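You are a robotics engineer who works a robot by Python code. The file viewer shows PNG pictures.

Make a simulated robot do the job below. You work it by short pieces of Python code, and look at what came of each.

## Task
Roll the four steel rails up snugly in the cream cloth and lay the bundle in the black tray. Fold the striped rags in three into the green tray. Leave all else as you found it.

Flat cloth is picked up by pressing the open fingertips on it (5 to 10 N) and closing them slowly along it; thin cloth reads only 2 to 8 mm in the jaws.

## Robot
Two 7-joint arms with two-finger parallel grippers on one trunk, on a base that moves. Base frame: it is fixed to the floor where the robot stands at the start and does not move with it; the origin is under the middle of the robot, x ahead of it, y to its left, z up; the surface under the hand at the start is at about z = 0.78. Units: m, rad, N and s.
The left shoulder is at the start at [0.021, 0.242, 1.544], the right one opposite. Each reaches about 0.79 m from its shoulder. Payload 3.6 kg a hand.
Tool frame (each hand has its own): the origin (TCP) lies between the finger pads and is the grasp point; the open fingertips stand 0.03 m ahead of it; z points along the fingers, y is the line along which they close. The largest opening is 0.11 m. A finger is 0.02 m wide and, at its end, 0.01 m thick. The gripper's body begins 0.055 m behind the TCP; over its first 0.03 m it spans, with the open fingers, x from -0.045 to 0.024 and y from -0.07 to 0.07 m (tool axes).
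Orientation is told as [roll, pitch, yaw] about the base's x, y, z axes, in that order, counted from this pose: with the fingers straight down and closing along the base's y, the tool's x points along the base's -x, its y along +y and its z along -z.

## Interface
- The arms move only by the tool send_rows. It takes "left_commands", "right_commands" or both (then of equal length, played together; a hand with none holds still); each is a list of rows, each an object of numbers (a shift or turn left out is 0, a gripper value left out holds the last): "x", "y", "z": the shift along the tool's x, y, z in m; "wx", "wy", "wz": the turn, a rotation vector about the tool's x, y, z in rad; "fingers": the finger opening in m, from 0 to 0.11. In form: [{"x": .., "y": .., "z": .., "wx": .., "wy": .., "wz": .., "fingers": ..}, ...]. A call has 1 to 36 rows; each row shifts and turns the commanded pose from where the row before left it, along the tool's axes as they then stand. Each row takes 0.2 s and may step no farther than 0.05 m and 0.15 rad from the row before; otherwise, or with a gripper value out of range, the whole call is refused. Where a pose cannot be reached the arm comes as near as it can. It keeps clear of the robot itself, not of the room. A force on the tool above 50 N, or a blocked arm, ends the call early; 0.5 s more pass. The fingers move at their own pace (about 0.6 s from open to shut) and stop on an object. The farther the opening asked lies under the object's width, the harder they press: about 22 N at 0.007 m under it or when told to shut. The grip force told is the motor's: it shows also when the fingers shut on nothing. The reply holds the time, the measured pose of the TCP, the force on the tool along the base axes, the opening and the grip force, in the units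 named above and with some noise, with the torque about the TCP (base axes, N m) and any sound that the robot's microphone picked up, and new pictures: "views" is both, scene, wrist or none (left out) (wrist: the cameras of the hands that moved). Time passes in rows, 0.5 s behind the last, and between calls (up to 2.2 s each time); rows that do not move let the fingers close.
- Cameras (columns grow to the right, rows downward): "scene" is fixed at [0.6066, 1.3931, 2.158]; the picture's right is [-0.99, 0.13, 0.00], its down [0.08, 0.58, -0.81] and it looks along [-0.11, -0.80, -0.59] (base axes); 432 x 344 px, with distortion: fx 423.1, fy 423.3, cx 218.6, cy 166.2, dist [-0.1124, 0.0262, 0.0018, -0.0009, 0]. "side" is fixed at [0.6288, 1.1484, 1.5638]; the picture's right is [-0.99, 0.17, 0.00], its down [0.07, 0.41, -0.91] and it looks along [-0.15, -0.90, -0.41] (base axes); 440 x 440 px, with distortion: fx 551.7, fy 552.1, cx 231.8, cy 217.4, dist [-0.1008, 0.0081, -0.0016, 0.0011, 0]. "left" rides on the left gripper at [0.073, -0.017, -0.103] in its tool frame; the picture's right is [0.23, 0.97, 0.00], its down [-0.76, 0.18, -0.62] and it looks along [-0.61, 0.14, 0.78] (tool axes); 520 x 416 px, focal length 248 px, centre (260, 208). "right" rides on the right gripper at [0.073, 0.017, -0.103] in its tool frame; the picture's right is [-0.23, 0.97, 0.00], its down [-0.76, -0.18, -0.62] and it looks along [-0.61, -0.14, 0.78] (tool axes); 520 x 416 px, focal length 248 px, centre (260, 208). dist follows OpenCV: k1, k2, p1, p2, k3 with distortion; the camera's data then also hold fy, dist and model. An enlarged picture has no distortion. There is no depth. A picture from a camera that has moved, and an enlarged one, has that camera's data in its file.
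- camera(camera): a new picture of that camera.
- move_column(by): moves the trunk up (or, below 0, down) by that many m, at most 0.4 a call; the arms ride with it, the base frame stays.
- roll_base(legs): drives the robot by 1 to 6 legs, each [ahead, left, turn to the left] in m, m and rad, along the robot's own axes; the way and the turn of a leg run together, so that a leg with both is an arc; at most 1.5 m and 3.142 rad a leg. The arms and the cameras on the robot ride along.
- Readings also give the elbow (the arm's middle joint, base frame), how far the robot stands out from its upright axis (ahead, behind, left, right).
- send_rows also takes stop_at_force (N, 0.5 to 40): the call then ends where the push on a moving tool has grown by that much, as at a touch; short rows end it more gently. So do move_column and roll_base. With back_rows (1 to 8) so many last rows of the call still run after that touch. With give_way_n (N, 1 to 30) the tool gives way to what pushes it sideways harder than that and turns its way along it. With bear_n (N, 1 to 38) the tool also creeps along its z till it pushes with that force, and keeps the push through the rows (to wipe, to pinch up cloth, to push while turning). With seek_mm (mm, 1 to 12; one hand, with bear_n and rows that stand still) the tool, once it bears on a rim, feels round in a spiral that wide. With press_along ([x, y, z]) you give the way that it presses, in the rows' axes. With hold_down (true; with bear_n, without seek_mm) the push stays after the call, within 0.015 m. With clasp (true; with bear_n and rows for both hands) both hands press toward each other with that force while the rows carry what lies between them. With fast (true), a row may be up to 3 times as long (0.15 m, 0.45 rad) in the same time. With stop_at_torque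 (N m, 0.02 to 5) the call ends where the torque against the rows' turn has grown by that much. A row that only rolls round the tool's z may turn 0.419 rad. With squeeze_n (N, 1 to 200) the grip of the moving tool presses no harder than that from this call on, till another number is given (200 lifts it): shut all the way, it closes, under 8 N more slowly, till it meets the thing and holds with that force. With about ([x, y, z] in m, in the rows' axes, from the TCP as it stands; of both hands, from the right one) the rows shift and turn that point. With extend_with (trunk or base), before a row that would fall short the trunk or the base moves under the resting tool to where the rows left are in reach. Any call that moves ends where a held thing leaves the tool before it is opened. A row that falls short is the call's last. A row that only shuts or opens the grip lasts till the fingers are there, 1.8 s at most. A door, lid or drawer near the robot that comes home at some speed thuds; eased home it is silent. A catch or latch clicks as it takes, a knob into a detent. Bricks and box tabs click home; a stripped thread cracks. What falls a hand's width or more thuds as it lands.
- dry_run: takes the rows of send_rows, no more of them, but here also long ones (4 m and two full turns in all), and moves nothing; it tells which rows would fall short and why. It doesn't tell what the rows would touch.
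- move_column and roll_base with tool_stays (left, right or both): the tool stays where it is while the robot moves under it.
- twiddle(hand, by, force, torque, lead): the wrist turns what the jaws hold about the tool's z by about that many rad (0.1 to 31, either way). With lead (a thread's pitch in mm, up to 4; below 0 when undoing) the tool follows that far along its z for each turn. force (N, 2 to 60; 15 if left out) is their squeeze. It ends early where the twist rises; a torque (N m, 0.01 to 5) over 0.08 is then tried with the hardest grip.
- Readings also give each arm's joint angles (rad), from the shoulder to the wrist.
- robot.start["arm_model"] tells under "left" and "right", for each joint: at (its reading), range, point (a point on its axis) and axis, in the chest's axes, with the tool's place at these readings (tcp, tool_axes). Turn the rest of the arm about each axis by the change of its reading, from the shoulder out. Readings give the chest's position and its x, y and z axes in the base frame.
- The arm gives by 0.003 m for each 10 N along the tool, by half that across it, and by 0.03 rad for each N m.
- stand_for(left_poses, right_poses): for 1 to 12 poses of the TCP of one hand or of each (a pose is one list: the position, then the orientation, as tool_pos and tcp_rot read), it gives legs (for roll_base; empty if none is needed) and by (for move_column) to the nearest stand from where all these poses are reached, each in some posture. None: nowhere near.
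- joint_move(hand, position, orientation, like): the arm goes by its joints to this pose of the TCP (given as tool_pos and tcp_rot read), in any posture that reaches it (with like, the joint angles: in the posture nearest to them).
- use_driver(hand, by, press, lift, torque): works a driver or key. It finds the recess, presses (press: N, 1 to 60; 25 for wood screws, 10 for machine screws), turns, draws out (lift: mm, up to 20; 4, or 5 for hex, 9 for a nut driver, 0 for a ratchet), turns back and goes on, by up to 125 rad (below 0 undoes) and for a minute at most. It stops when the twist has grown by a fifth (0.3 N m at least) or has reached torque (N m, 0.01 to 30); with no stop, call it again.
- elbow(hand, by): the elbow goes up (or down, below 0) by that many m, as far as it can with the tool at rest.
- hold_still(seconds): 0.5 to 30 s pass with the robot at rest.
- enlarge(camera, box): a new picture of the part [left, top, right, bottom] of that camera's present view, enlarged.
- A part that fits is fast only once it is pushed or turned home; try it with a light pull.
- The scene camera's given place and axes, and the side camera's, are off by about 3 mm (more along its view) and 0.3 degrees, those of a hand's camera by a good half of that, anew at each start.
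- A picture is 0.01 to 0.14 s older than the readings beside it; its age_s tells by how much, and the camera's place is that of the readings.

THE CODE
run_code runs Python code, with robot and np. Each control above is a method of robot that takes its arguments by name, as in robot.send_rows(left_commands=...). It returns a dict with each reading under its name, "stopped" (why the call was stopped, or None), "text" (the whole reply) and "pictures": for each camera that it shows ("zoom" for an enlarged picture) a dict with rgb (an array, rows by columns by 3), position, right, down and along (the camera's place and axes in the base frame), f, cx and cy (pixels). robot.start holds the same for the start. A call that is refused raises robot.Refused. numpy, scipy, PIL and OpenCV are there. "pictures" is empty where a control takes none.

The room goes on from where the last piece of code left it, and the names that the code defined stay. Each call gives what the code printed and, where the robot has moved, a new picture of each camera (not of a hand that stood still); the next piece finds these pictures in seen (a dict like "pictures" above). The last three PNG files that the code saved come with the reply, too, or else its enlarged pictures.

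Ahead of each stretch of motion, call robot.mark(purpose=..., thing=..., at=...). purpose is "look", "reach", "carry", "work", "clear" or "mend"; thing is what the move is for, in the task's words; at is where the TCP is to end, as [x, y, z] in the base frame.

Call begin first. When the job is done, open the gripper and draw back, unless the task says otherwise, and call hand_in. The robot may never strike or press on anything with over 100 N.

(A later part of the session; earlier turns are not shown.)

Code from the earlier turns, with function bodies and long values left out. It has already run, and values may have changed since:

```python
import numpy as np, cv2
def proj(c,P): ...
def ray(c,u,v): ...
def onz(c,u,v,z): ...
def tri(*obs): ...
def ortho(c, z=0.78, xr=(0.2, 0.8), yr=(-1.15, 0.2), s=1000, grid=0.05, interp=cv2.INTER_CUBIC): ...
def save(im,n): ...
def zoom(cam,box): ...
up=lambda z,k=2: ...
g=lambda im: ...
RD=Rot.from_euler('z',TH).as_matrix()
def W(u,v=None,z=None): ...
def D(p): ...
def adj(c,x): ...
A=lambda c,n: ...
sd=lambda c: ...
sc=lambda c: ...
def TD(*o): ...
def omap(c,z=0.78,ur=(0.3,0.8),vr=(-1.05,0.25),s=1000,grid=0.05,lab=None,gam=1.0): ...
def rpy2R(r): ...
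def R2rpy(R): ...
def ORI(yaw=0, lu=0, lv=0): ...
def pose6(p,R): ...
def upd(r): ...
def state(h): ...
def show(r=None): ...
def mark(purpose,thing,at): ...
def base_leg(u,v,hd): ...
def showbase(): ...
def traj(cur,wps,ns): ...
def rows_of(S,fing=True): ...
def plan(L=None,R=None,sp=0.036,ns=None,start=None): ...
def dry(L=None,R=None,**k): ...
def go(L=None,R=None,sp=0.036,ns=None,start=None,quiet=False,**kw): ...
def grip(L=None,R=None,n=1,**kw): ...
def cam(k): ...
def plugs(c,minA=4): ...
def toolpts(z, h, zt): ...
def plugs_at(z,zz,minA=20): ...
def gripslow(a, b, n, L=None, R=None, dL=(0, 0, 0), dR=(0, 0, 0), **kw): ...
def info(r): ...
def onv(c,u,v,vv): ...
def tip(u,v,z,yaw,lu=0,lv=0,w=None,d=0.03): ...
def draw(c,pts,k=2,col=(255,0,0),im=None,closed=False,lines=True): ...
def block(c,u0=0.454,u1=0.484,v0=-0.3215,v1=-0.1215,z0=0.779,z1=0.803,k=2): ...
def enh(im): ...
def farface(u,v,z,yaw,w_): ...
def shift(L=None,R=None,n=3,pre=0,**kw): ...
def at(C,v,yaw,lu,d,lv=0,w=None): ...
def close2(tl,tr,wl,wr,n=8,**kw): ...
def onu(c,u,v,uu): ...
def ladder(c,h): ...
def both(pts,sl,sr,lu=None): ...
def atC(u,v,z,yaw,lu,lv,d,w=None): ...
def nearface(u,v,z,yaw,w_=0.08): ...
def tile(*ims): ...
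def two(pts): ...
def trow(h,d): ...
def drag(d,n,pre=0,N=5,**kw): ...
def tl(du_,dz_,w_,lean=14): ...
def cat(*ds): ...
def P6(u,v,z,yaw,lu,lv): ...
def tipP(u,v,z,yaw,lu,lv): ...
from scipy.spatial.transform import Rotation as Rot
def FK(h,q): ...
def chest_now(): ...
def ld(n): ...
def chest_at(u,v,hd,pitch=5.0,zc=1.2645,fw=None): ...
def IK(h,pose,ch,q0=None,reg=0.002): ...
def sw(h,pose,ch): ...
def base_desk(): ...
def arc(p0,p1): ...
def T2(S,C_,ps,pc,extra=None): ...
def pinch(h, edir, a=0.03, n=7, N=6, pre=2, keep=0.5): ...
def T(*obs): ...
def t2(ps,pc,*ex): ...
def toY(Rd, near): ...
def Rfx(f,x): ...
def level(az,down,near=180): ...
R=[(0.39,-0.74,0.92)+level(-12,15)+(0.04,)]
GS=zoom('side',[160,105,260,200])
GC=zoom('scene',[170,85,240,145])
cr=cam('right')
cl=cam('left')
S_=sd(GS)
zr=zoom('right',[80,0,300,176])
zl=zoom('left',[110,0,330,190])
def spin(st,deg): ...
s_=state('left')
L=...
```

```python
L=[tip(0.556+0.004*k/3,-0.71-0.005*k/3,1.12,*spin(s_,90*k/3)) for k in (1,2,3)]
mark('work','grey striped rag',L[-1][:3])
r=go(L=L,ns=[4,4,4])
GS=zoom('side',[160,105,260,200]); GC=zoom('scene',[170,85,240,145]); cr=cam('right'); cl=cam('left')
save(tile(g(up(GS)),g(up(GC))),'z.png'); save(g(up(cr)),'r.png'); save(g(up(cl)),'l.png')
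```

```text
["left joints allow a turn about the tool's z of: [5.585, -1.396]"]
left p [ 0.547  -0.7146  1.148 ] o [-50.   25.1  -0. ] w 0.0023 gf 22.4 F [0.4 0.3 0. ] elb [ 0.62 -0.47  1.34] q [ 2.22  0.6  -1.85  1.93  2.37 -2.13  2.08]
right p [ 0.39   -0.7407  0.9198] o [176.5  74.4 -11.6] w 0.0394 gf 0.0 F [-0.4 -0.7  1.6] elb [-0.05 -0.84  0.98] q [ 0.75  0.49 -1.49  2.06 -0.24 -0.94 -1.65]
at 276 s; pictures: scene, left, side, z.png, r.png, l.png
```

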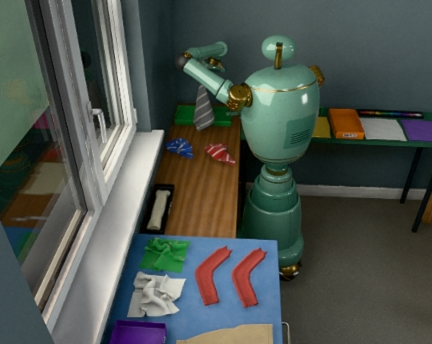

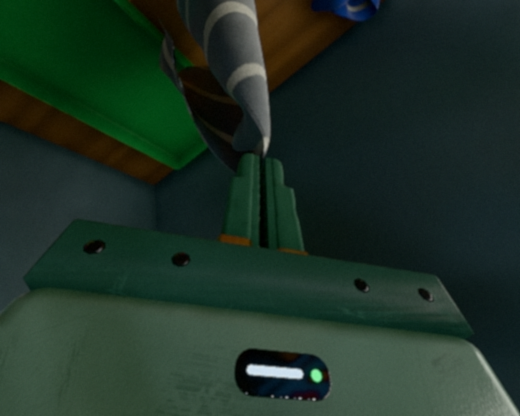

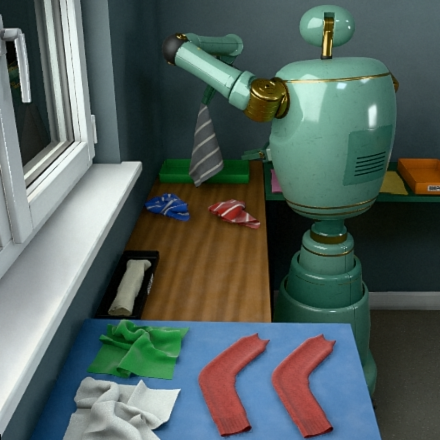

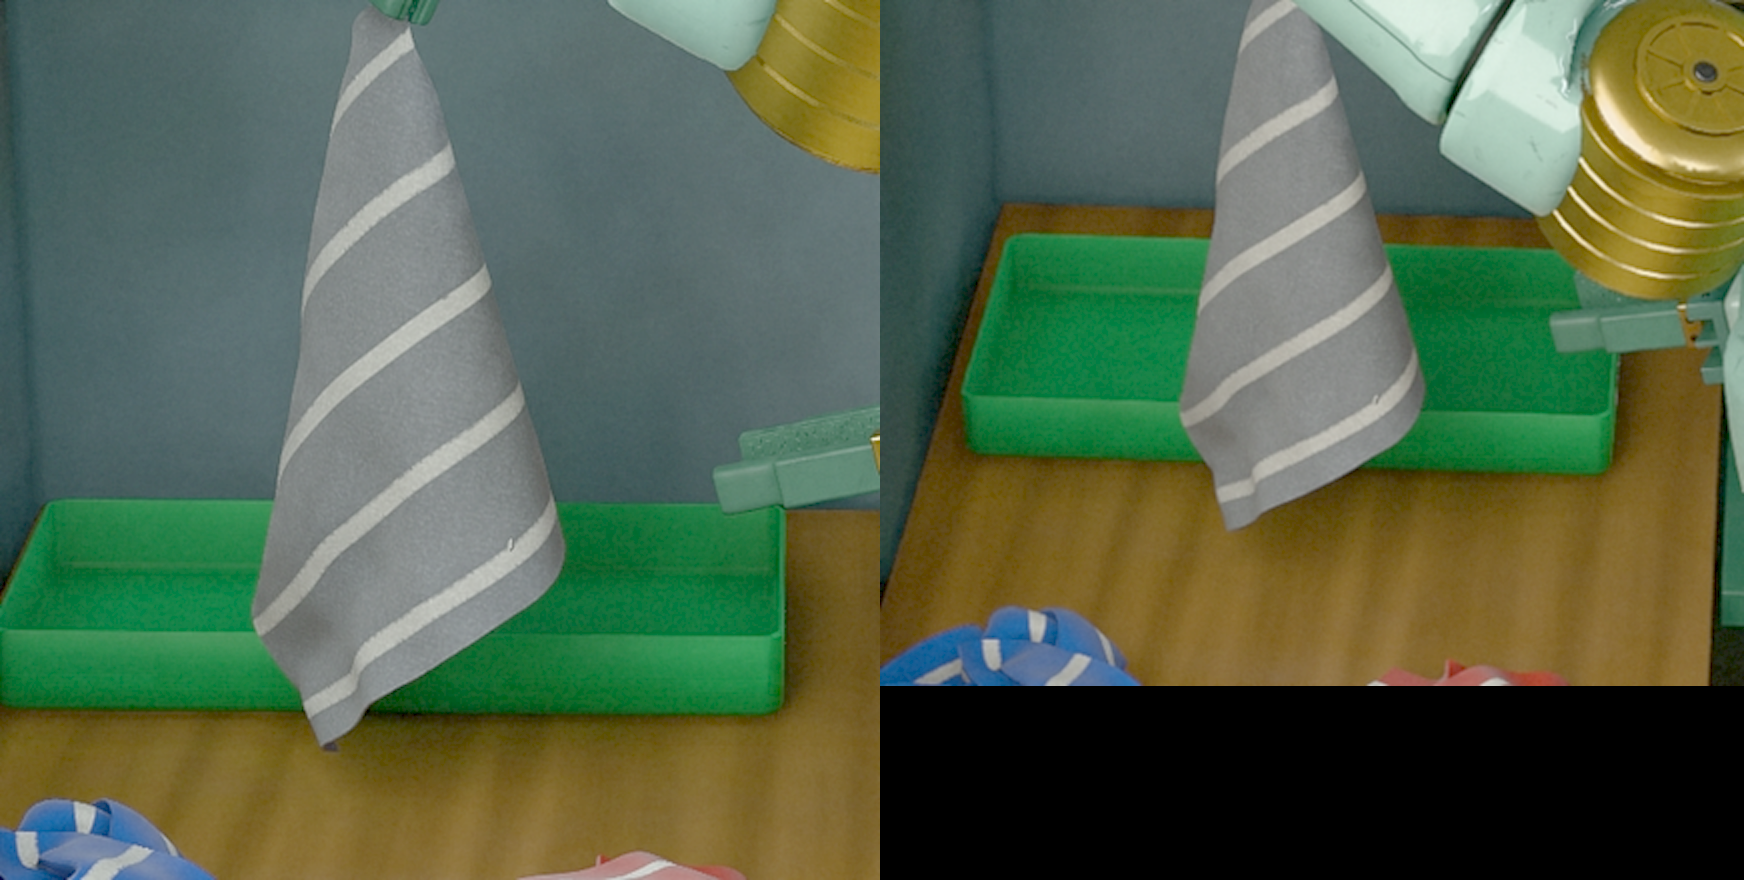

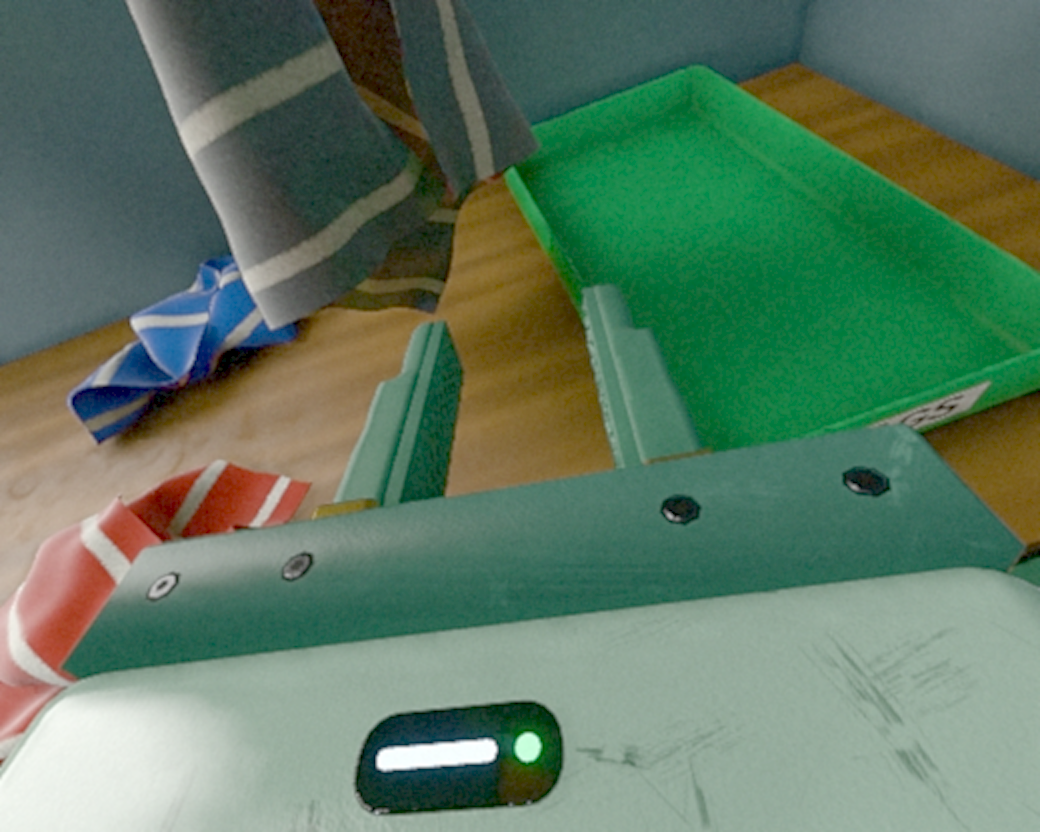

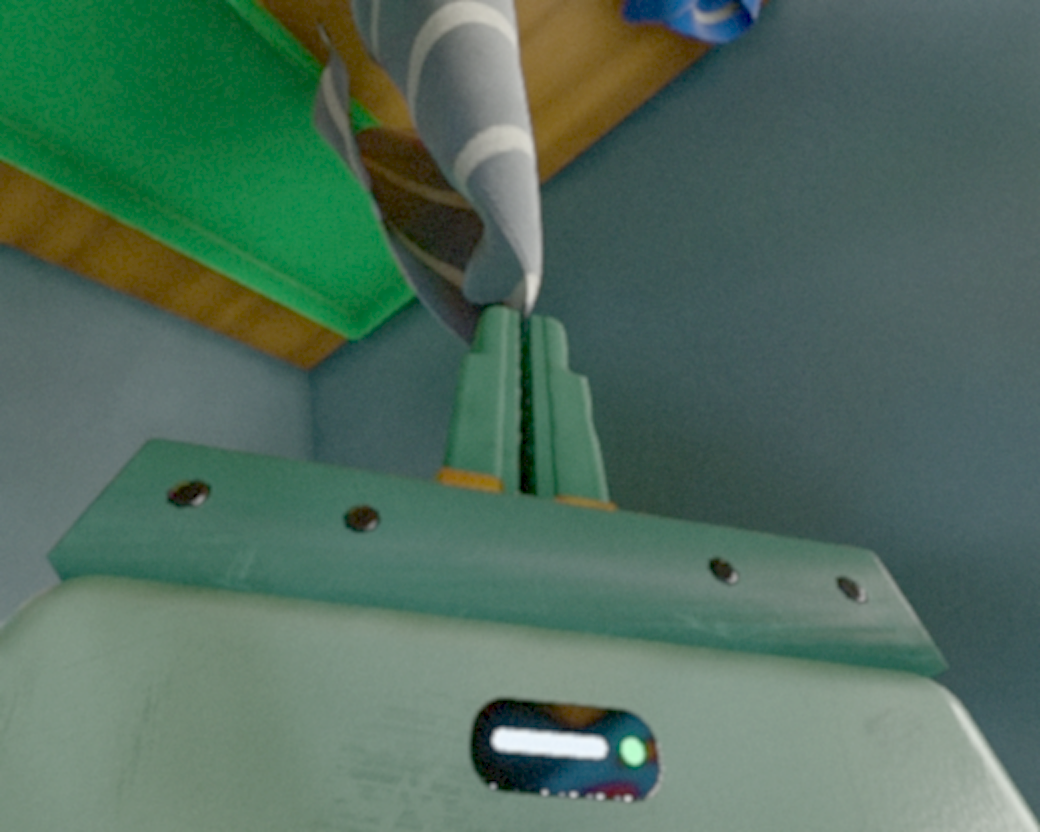

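```python
zr=zoom('right',[150,30,300,150]); zl=zoom('left',[120,0,270,120])
save(g(up(zr)),'r.png'); save(g(up(zl)),'l.png')
print('G2',T((cr,457/2,200/2),(cl,320/2,22/2)),'fold',T((cr,540/2,150/2),(cl,314/2,122/2)))
```

```text
G2 [ 0.528  -0.7484  0.9009] fold [ 0.5588 -0.7953  0.8932]
at 277 s; pictures: r.png, l.png
```

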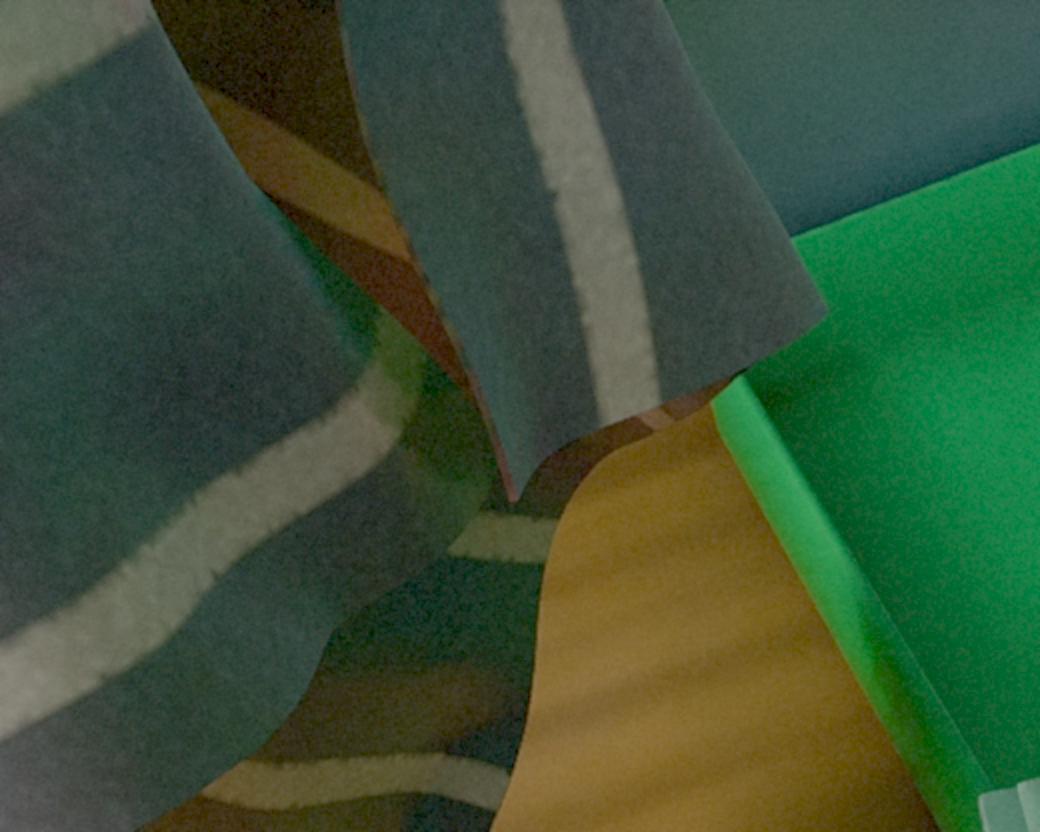

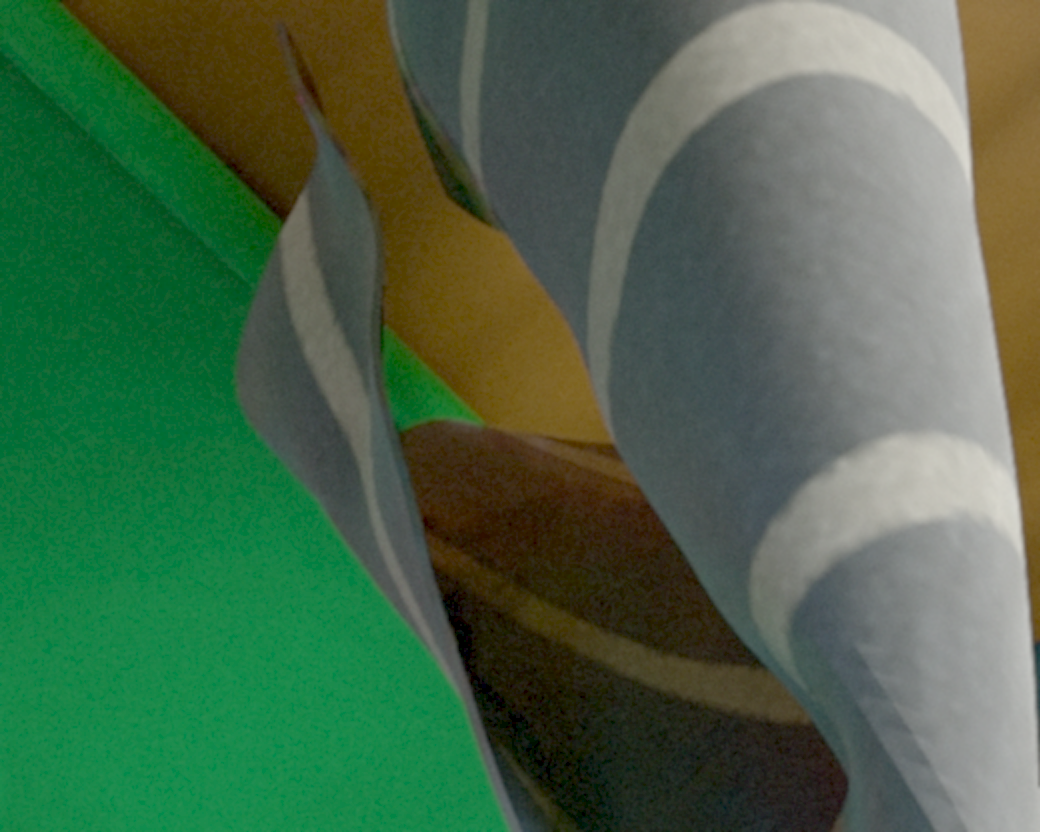

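```python
print('G2',T((zr,513/2,500/2),(zl,280/2,24/2)))
print('s1',T((zr,630/2,413/2),(zl,295/2,220/2)))
print('fold',T((zr,827/2,313/2),(zl,240/2,385/2)))
print('G4',T((zr,487/2,500/2),(zl,495/2,225/2)))
print('lobe',T((cr,273/2,328/2),(sd(GS),563/2,565/2)))
print('edge up',T((zr,400/2,235/2),(zl,365/2,195/2)),T((zr,345/2,40/2),(zl,385/2,300/2)))
for c_ in (zr,zl): print(np.round(D(c_['position']),3))
```

```text
G2 [ 0.5242 -0.7432  0.9023]
s1 [ 0.5419 -0.7626  0.8987]
fold [ 0.5526 -0.7922  0.896 ]
G4 [ 0.5675 -0.7417  0.8818]
lobe [ 0.485  -0.6568  0.9008]
edge up [ 0.5359 -0.7424  0.9321] [ 0.5395 -0.7446  0.9516]
[ 0.308 -0.741  1.016]
[ 0.448 -0.67   1.216]
at 277 s; pictures: none, as the robot has not moved
```

```python
oR=level(-23,10); fR=(RD.T@ORI(*oR))[:,2]; print(oR,fR)
Pt=np.array([0.5495,-0.7635,0.911])
mark('reach','grey striped rag',Pt-0.03*fR)
R=[tip(*(Pt-0.058*fR),*oR,0.032)]
r=go(R=R,ns=[4])
zr=zoom('right',[150,50,350,210]); cl=cam('left'); zl=zoom('left',[100,0,280,144])
save(g(up(zr)),'r.png'); save(g(up(zl)),'l.png')
```

```text
(175.78439295820198, 79.15608641904505, -22.63101697736069) [ 0.9065 -0.3848 -0.1736]
["right joints allow a turn about the tool's z of: [1.745, -2.967]"]
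left p [ 0.5469 -0.7156  1.1475] o [-50.2  25.1  -0.1] w 0.0023 gf 22.8 F [-0.2  0.3  0.2] elb [ 0.62 -0.47  1.34] q [ 2.22  0.6  -1.85  1.93  2.37 -2.13  2.08]
right p [ 0.4688 -0.7303  0.927 ] o [175.9  79.3 -22.7] w 0.0322 gf 0.1 F [-0.4 -0.8  1.7] elb [ 0.03 -0.78  0.95] q [ 0.67  0.16 -1.41  1.78 -0.39 -1.09 -1.57]
at 279 s; pictures: scene, right, side, r.png, l.png
```

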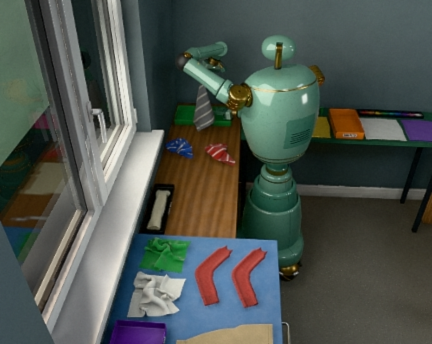

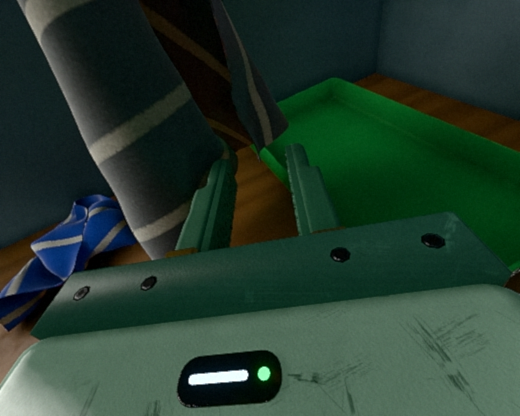

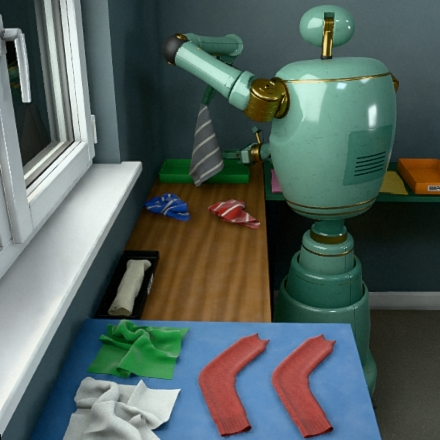

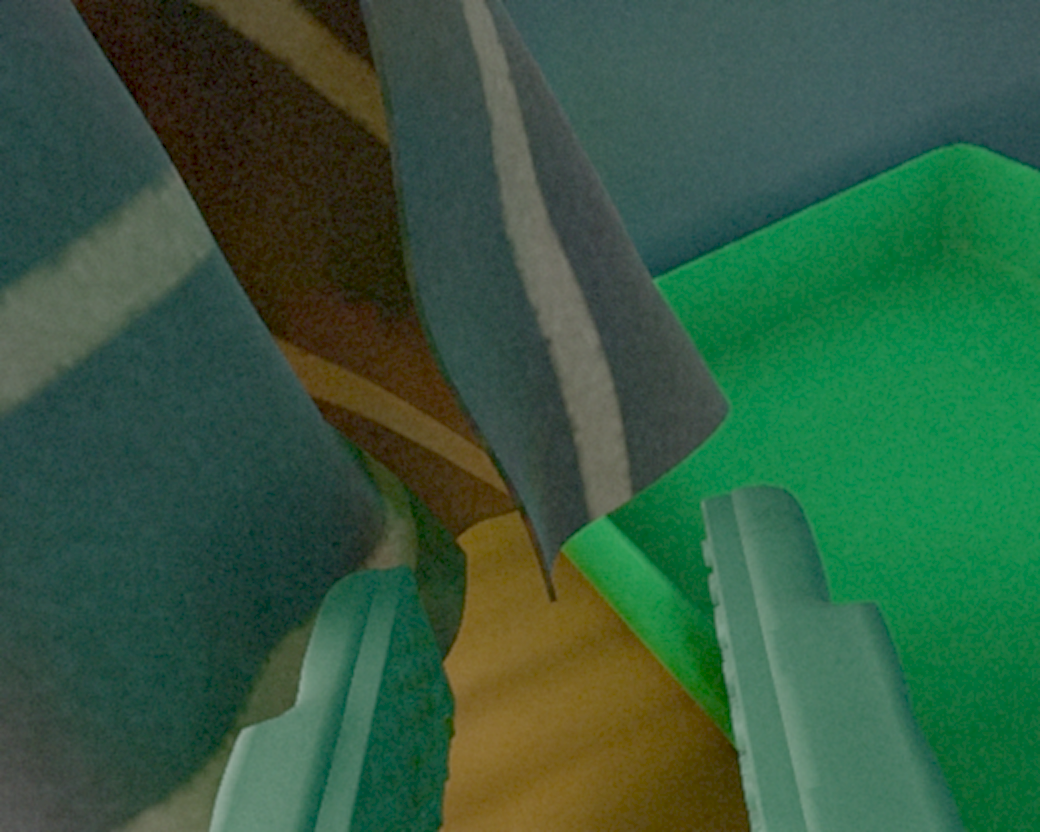

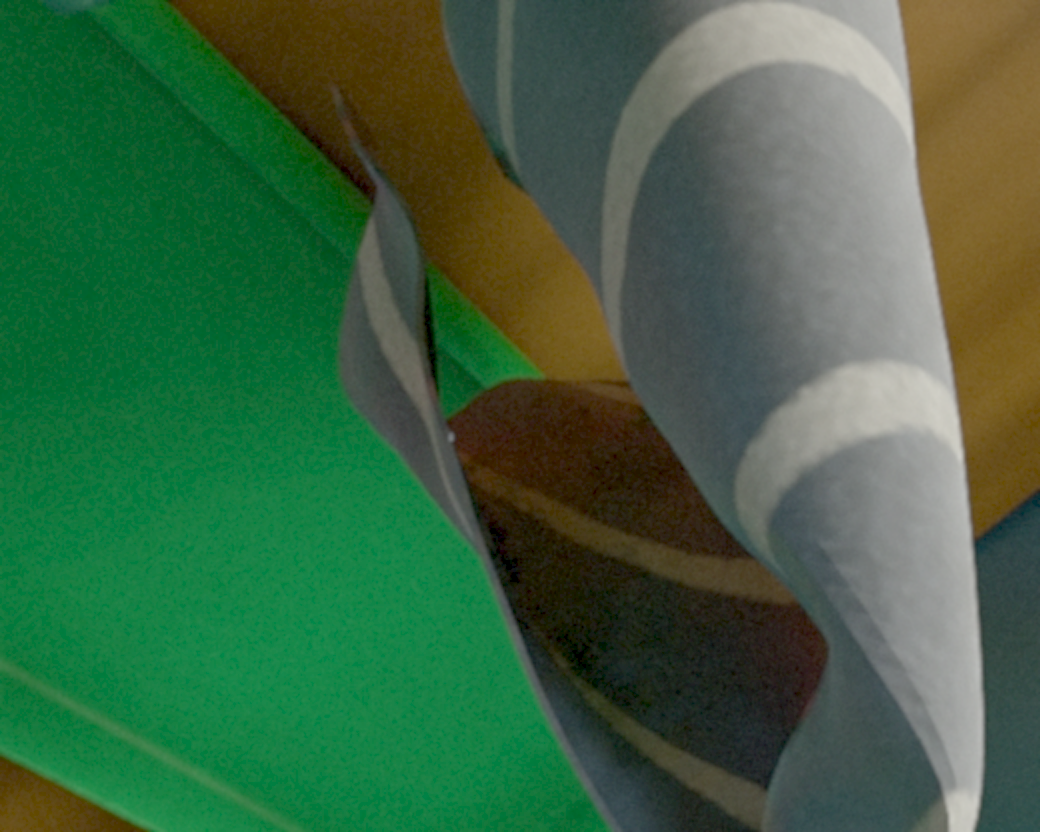

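```python
def intool(h,P):
    s=state(h); Rd=RD.T@ORI(*s[3:6]); return np.round(Rd.T@(np.array(P)-s[:3]),4)
G2=T((zr,553/2,601/2),(zl,334/2,86/2)); s1=T((zr,610/2,510/2),(zl,368/2,225/2))
print(G2,intool('right',G2),s1,intool('right',s1))
print('own two views',T((zr,553/2,601/2),(cr,456/2,201/2)))
```

```text
[ 0.53   -0.7528  0.898 ] [-0.0174 -0.0033  0.0691] [ 0.5491 -0.7695  0.8939] [-0.0173  0.0046  0.0936]
own two views [ 0.5191 -0.7449  0.9048]
at 279 s; pictures: none, as the robot has not moved
```

```python
s_=state('right'); Rd=RD.T@ORI(*s_[3:6]); p1=s_[:3]+Rd@np.array([-0.004,0.0,0.062])
r=go(R=[tuple(p1)+oR+(0.032,)],ns=[4],quiet=True); print(r['stopped'])
zr0=zoom('right',[150,50,350,210])
r=go(R=[tuple(p1)+oR+(0.0,)],ns=[1])
zr=zoom('right',[150,50,350,210])
save(g(up(zr0)),'r0.png'); save(g(up(zr)),'r.png')
```

```text
["right joints allow a turn about the tool's z of: [1.396, -2.793]"]
None
["right joints allow a turn about the tool's z of: [1.396, -2.793]"]
left p [ 0.5471 -0.7154  1.1475] o [-50.1  25.1  -0.1] w 0.0023 gf 22.1 F [-0.2  0.5  0.2] elb [ 0.62 -0.47  1.34] q [ 2.22  0.6  -1.85  1.93  2.37 -2.13  2.08]
right p [ 0.5247 -0.7534  0.9124] o [175.9  79.3 -22.6] w 0.002 gf 21.8 F [-0.2 -0.9  1.6] elb [ 0.08 -0.77  0.96] q [ 0.76  0.04 -1.4   1.5  -0.44 -0.94 -1.52]
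at 282 s; pictures: scene, right, side, r0.png, r.png
```

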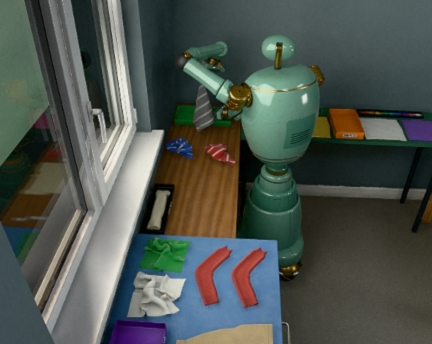

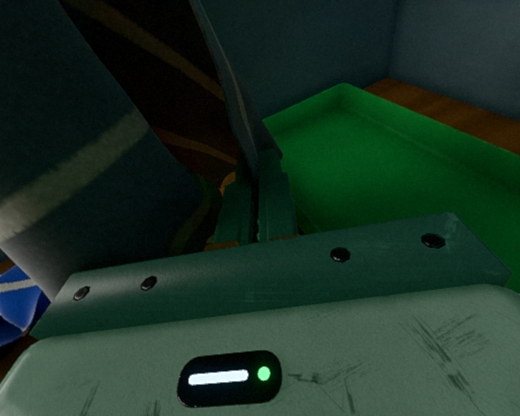

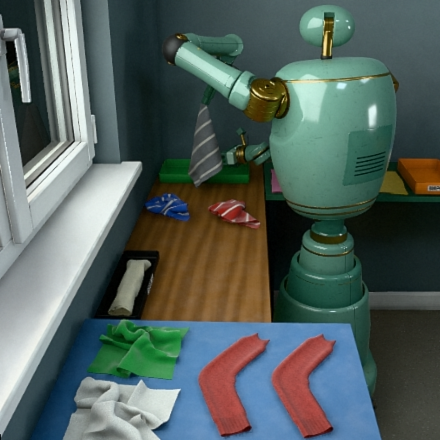

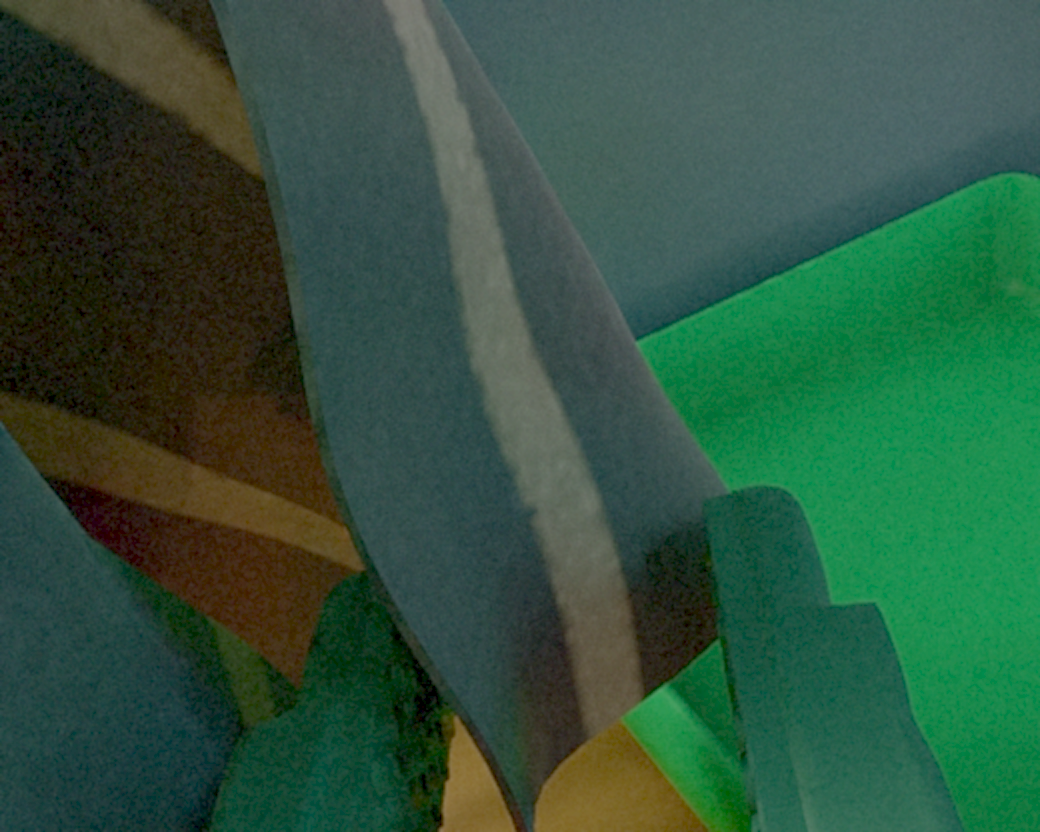

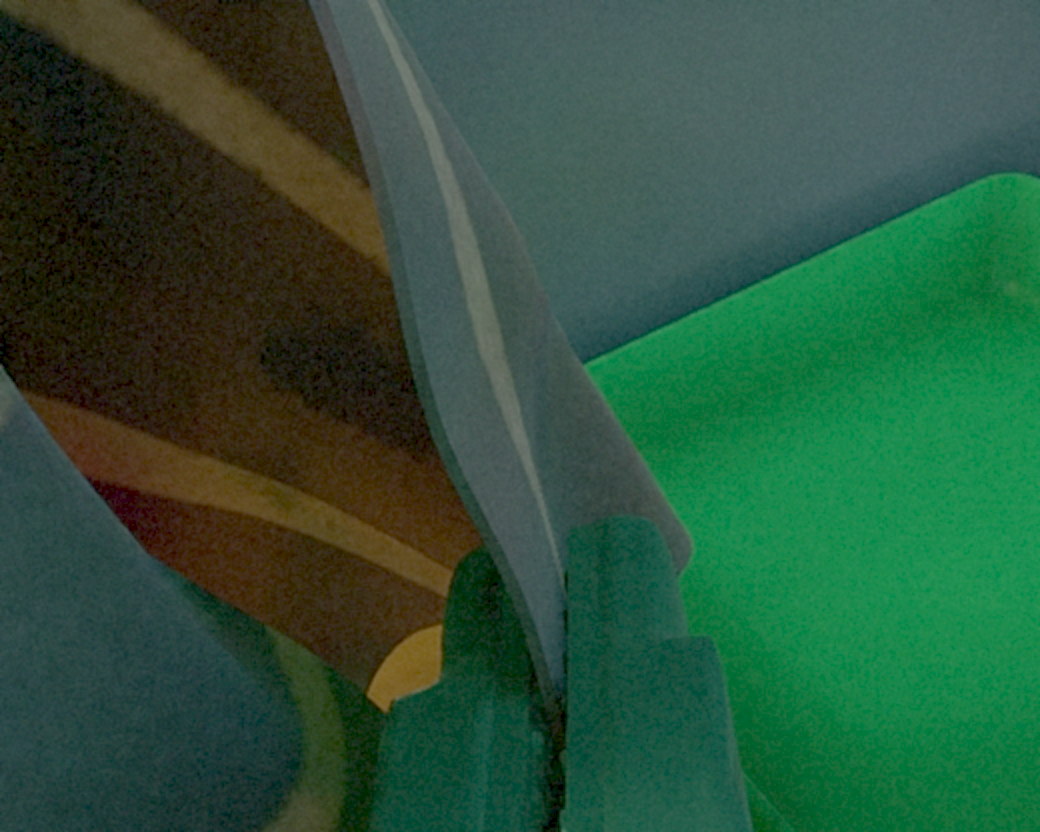

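```python
def gL(P,o,w_=None):
    Rd=RD.T@ORI(*o); return tuple(np.array(P)-0.03*Rd[:,2]+0.01*Rd[:,0])+tuple(o)+(w_,)
def gR(P,o,w_=None):
    Rd=RD.T@ORI(*o); return tuple(np.array(P)-0.005*Rd[:,2]-0.01*Rd[:,0])+tuple(o)+(w_,)
def pL():
    s=state('left'); Rd=RD.T@ORI(*s[3:6]); return s[:3]+0.03*Rd[:,2]-0.01*Rd[:,0]
def pR():
    s=state('right'); Rd=RD.T@ORI(*s[3:6]); return s[:3]+0.005*Rd[:,2]+0.01*Rd[:,0]
print(pL(),pR(),np.linalg.norm(pL()-pR()))
PL=[(0.60,-0.74,1.12),(0.64,-0.80,1.11),(0.657,-0.885,1.095)]; OL=[(-120,16,-12),(-190,8,-23),(-260,2,-33)]
PR=[(0.50,-0.78,0.968),(0.468,-0.83,1.045),(0.46,-0.885,1.093)]; OR=[(177,58,-24),(179,34,-24),(180,12,-24)]
print([round(np.linalg.norm(np.array(a_)-b_),3) for a_,b_ in zip(PL,PR)])
L=[gL(p,o) for p,o in zip(PL,OL)]; R=[gR(p,o) for p,o in zip(PR,OR)]
d_=dry(L=L,R=R)
```

```text
[ 0.5656 -0.7231  1.1231] [ 0.5308 -0.756   0.9214] 0.20726154725527998
[np.float64(0.186), np.float64(0.186), np.float64(0.197)]
33 rows: every row is in reach
at 284 s; pictures: scene, side
```

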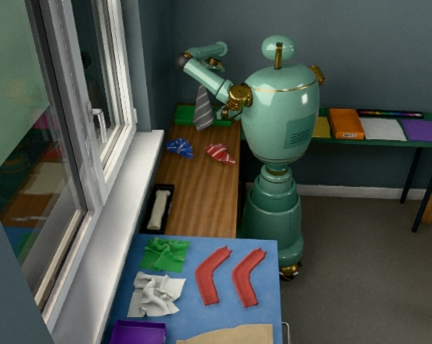

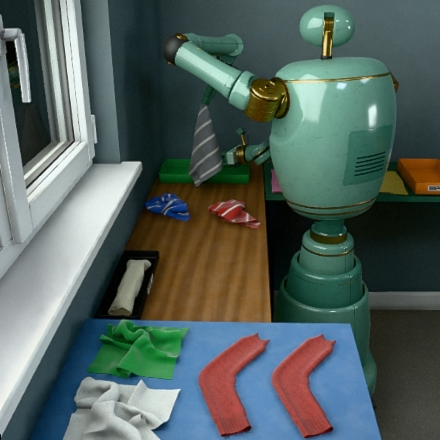

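```python
mark('work','grey striped rag',(0.56,-0.885,1.10))
r=go(L=L,R=R,ns=[10,10,10])
GS=zoom('side',[150,100,260,200]); GC=zoom('scene',[165,70,245,135]); cr=cam('right'); cl=cam('left')
save(tile(g(up(GS)),g(up(GC))),'z.png'); save(g(up(cr)),'r.png'); save(g(up(cl)),'l.png')
```

```text
["left joints allow a turn about the tool's z of: [0.524, -5.411]", "right joints allow a turn about the tool's z of: [5.061, -1.047]"]
left p [ 0.6574 -0.8754  1.1259] o [-260.     2.2  -33.3] w 0.0023 gf 22.1 F [0.5 0.1 0.1] elb [ 0.62 -0.52  1.14] q [ 1.38  0.46 -0.72  1.3   1.62 -1.88 -2.42]
right p [ 0.4487 -0.8839  1.0944] o [179.7  12.1 -23.8] w 0.002 gf 22.1 F [-0.4 -0.2  0.4] elb [ 0.15 -0.86  1.15] q [ 1.43 -0.02 -1.04  1.43  1.68 -2.49 -2.  ]
at 292 s; pictures: scene, right, left, side, z.png, r.png, l.png
```

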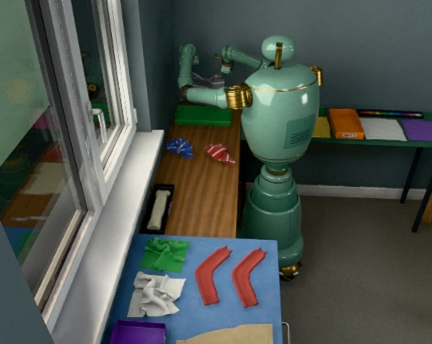

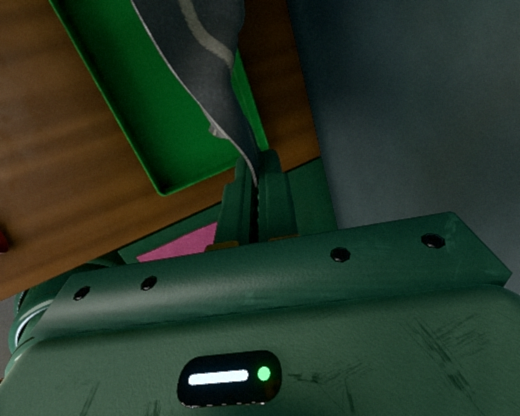

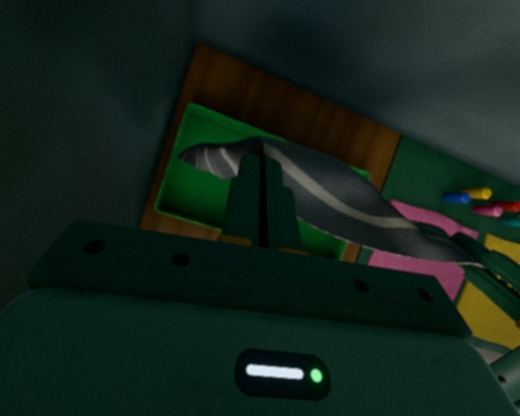

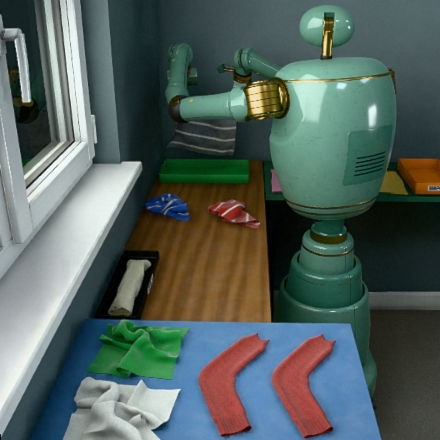

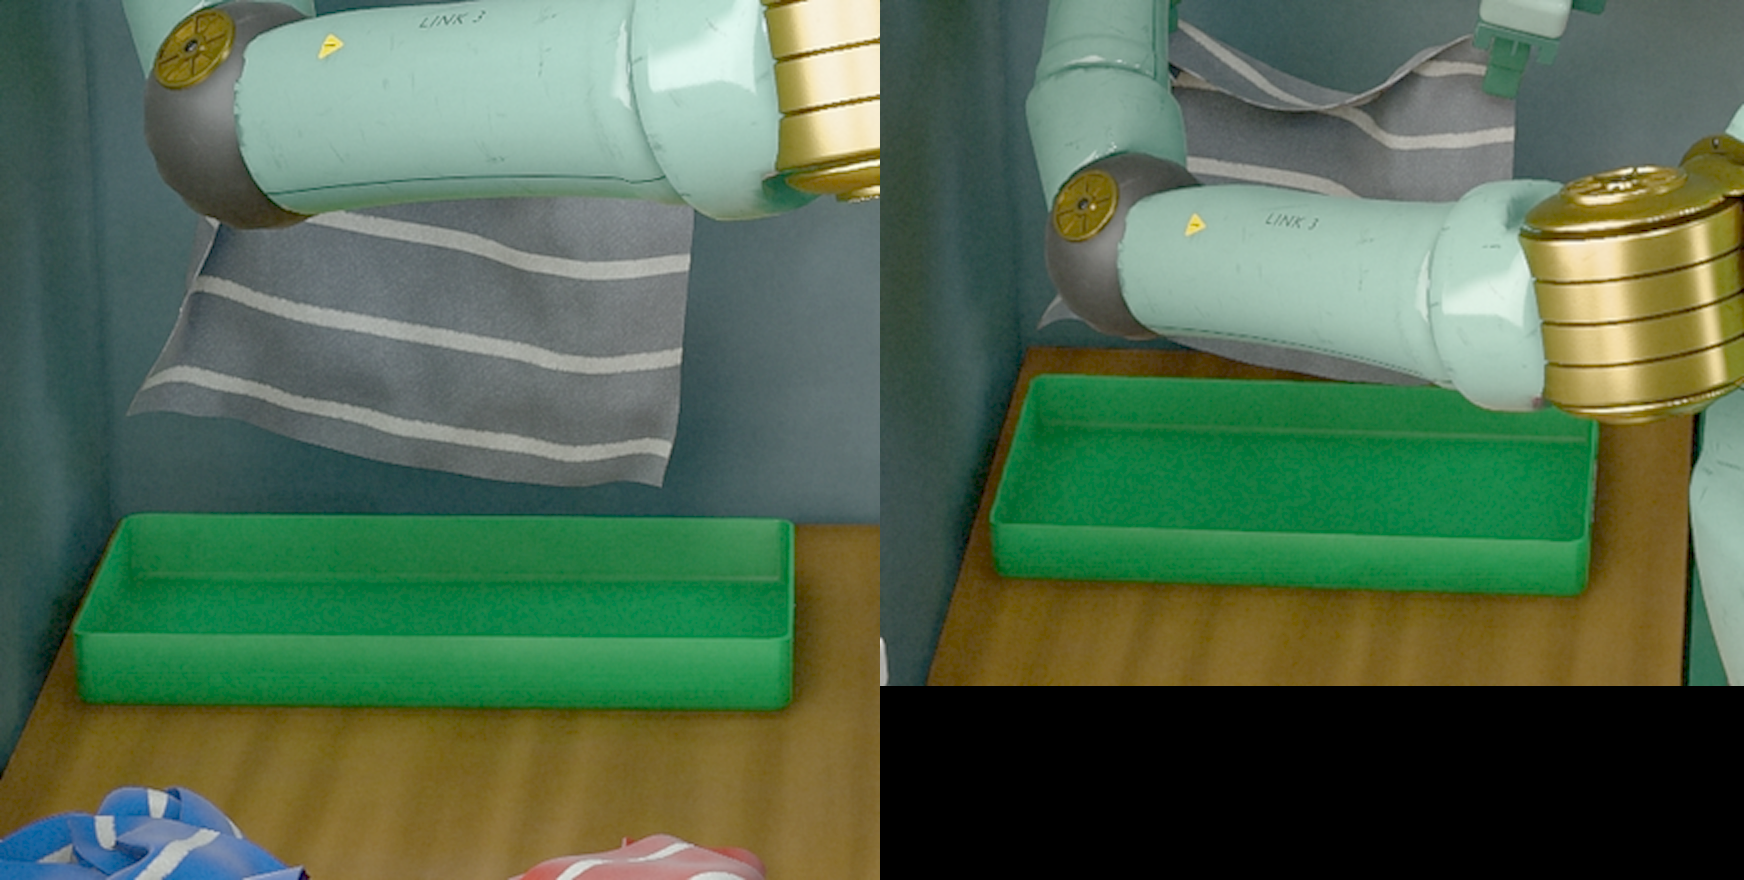

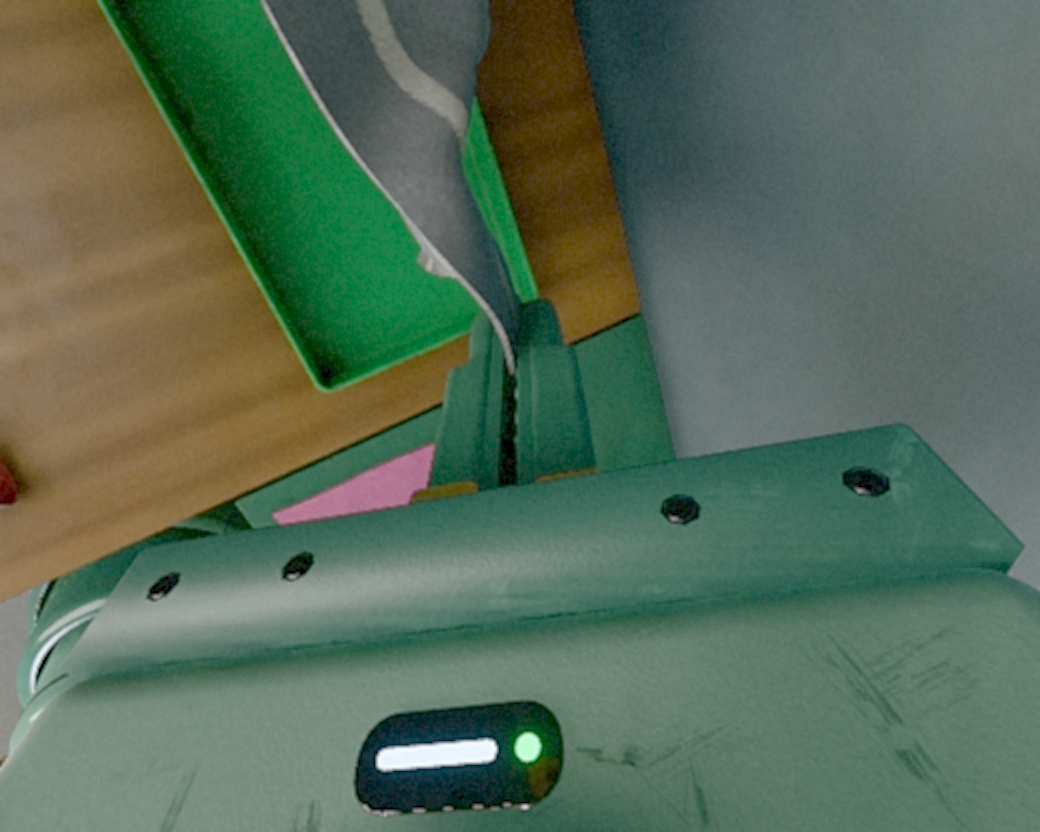

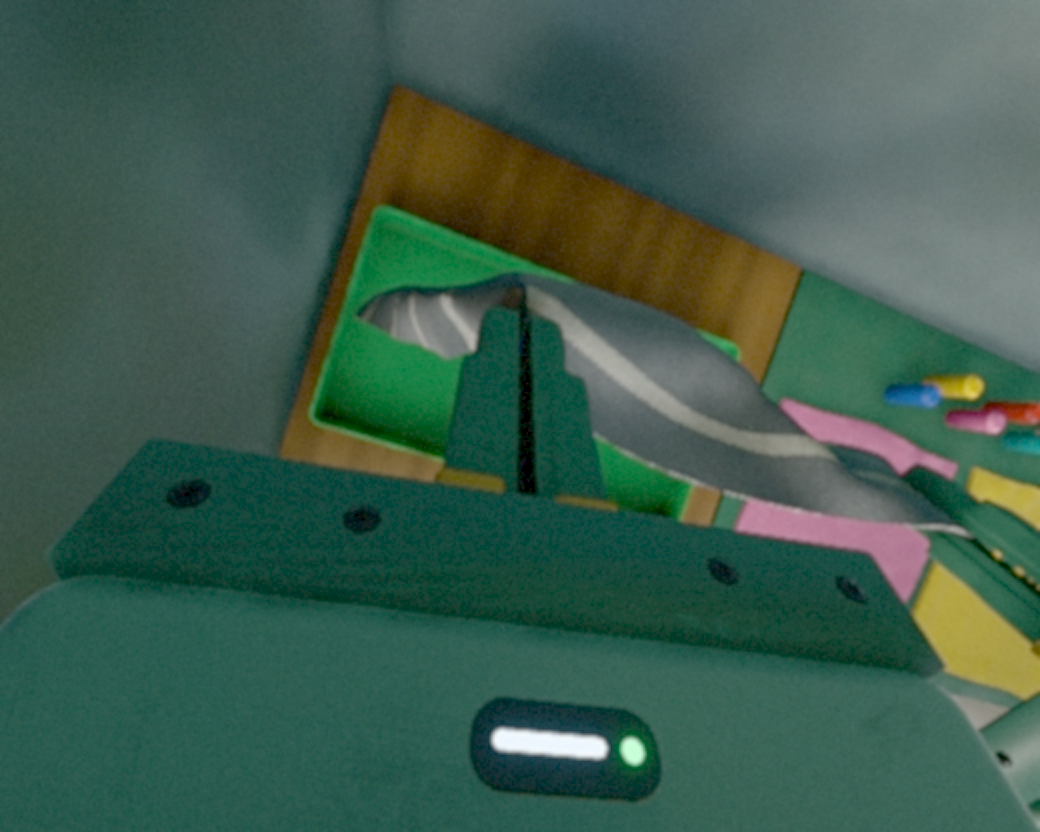

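```python
S_=sd(GS); C_=sc(GC)
G4=T((S_,128/2,413/2),(cl,358/2,316/2)); G3=T((S_,662/2,486/2),(cr,419/2,261/2))
print('G4',G4,T((S_,128/2,413/2),(C_,(1037-880)/2,330/2)),'G3',G3,np.linalg.norm(G4-G3))
for nm,p in [('s5',(668,449)),('s4',(680,358)),('s3',(687,262)),('mid',(400,448))]: print(nm,onv(S_,p[0]/2,p[1]/2,G3[1]))
print(pL(),pR())
z=zoom('scene',[182,66,232,96]); save(g(up(z)),'z.png')
z2=zoom('side',[165,55,255,110]); save(g(up(z2)),'z2.png')
```

```text
G4 [ 0.7328 -0.8873  0.9069] [ 0.7306 -0.8664  0.9133] G3 [ 0.4637 -0.9019  0.8651] 0.2727181878789899
s5 [ 0.4592 -0.9019  0.8851]
s4 [ 0.4529 -0.9019  0.9331]
s3 [ 0.4493 -0.9019  0.9829]
mid [ 0.5967 -0.9019  0.8847]
[ 0.6569 -0.8836  1.0954] [ 0.4594 -0.886   1.092 ]
at 292 s; pictures: z.png, z2.png
```

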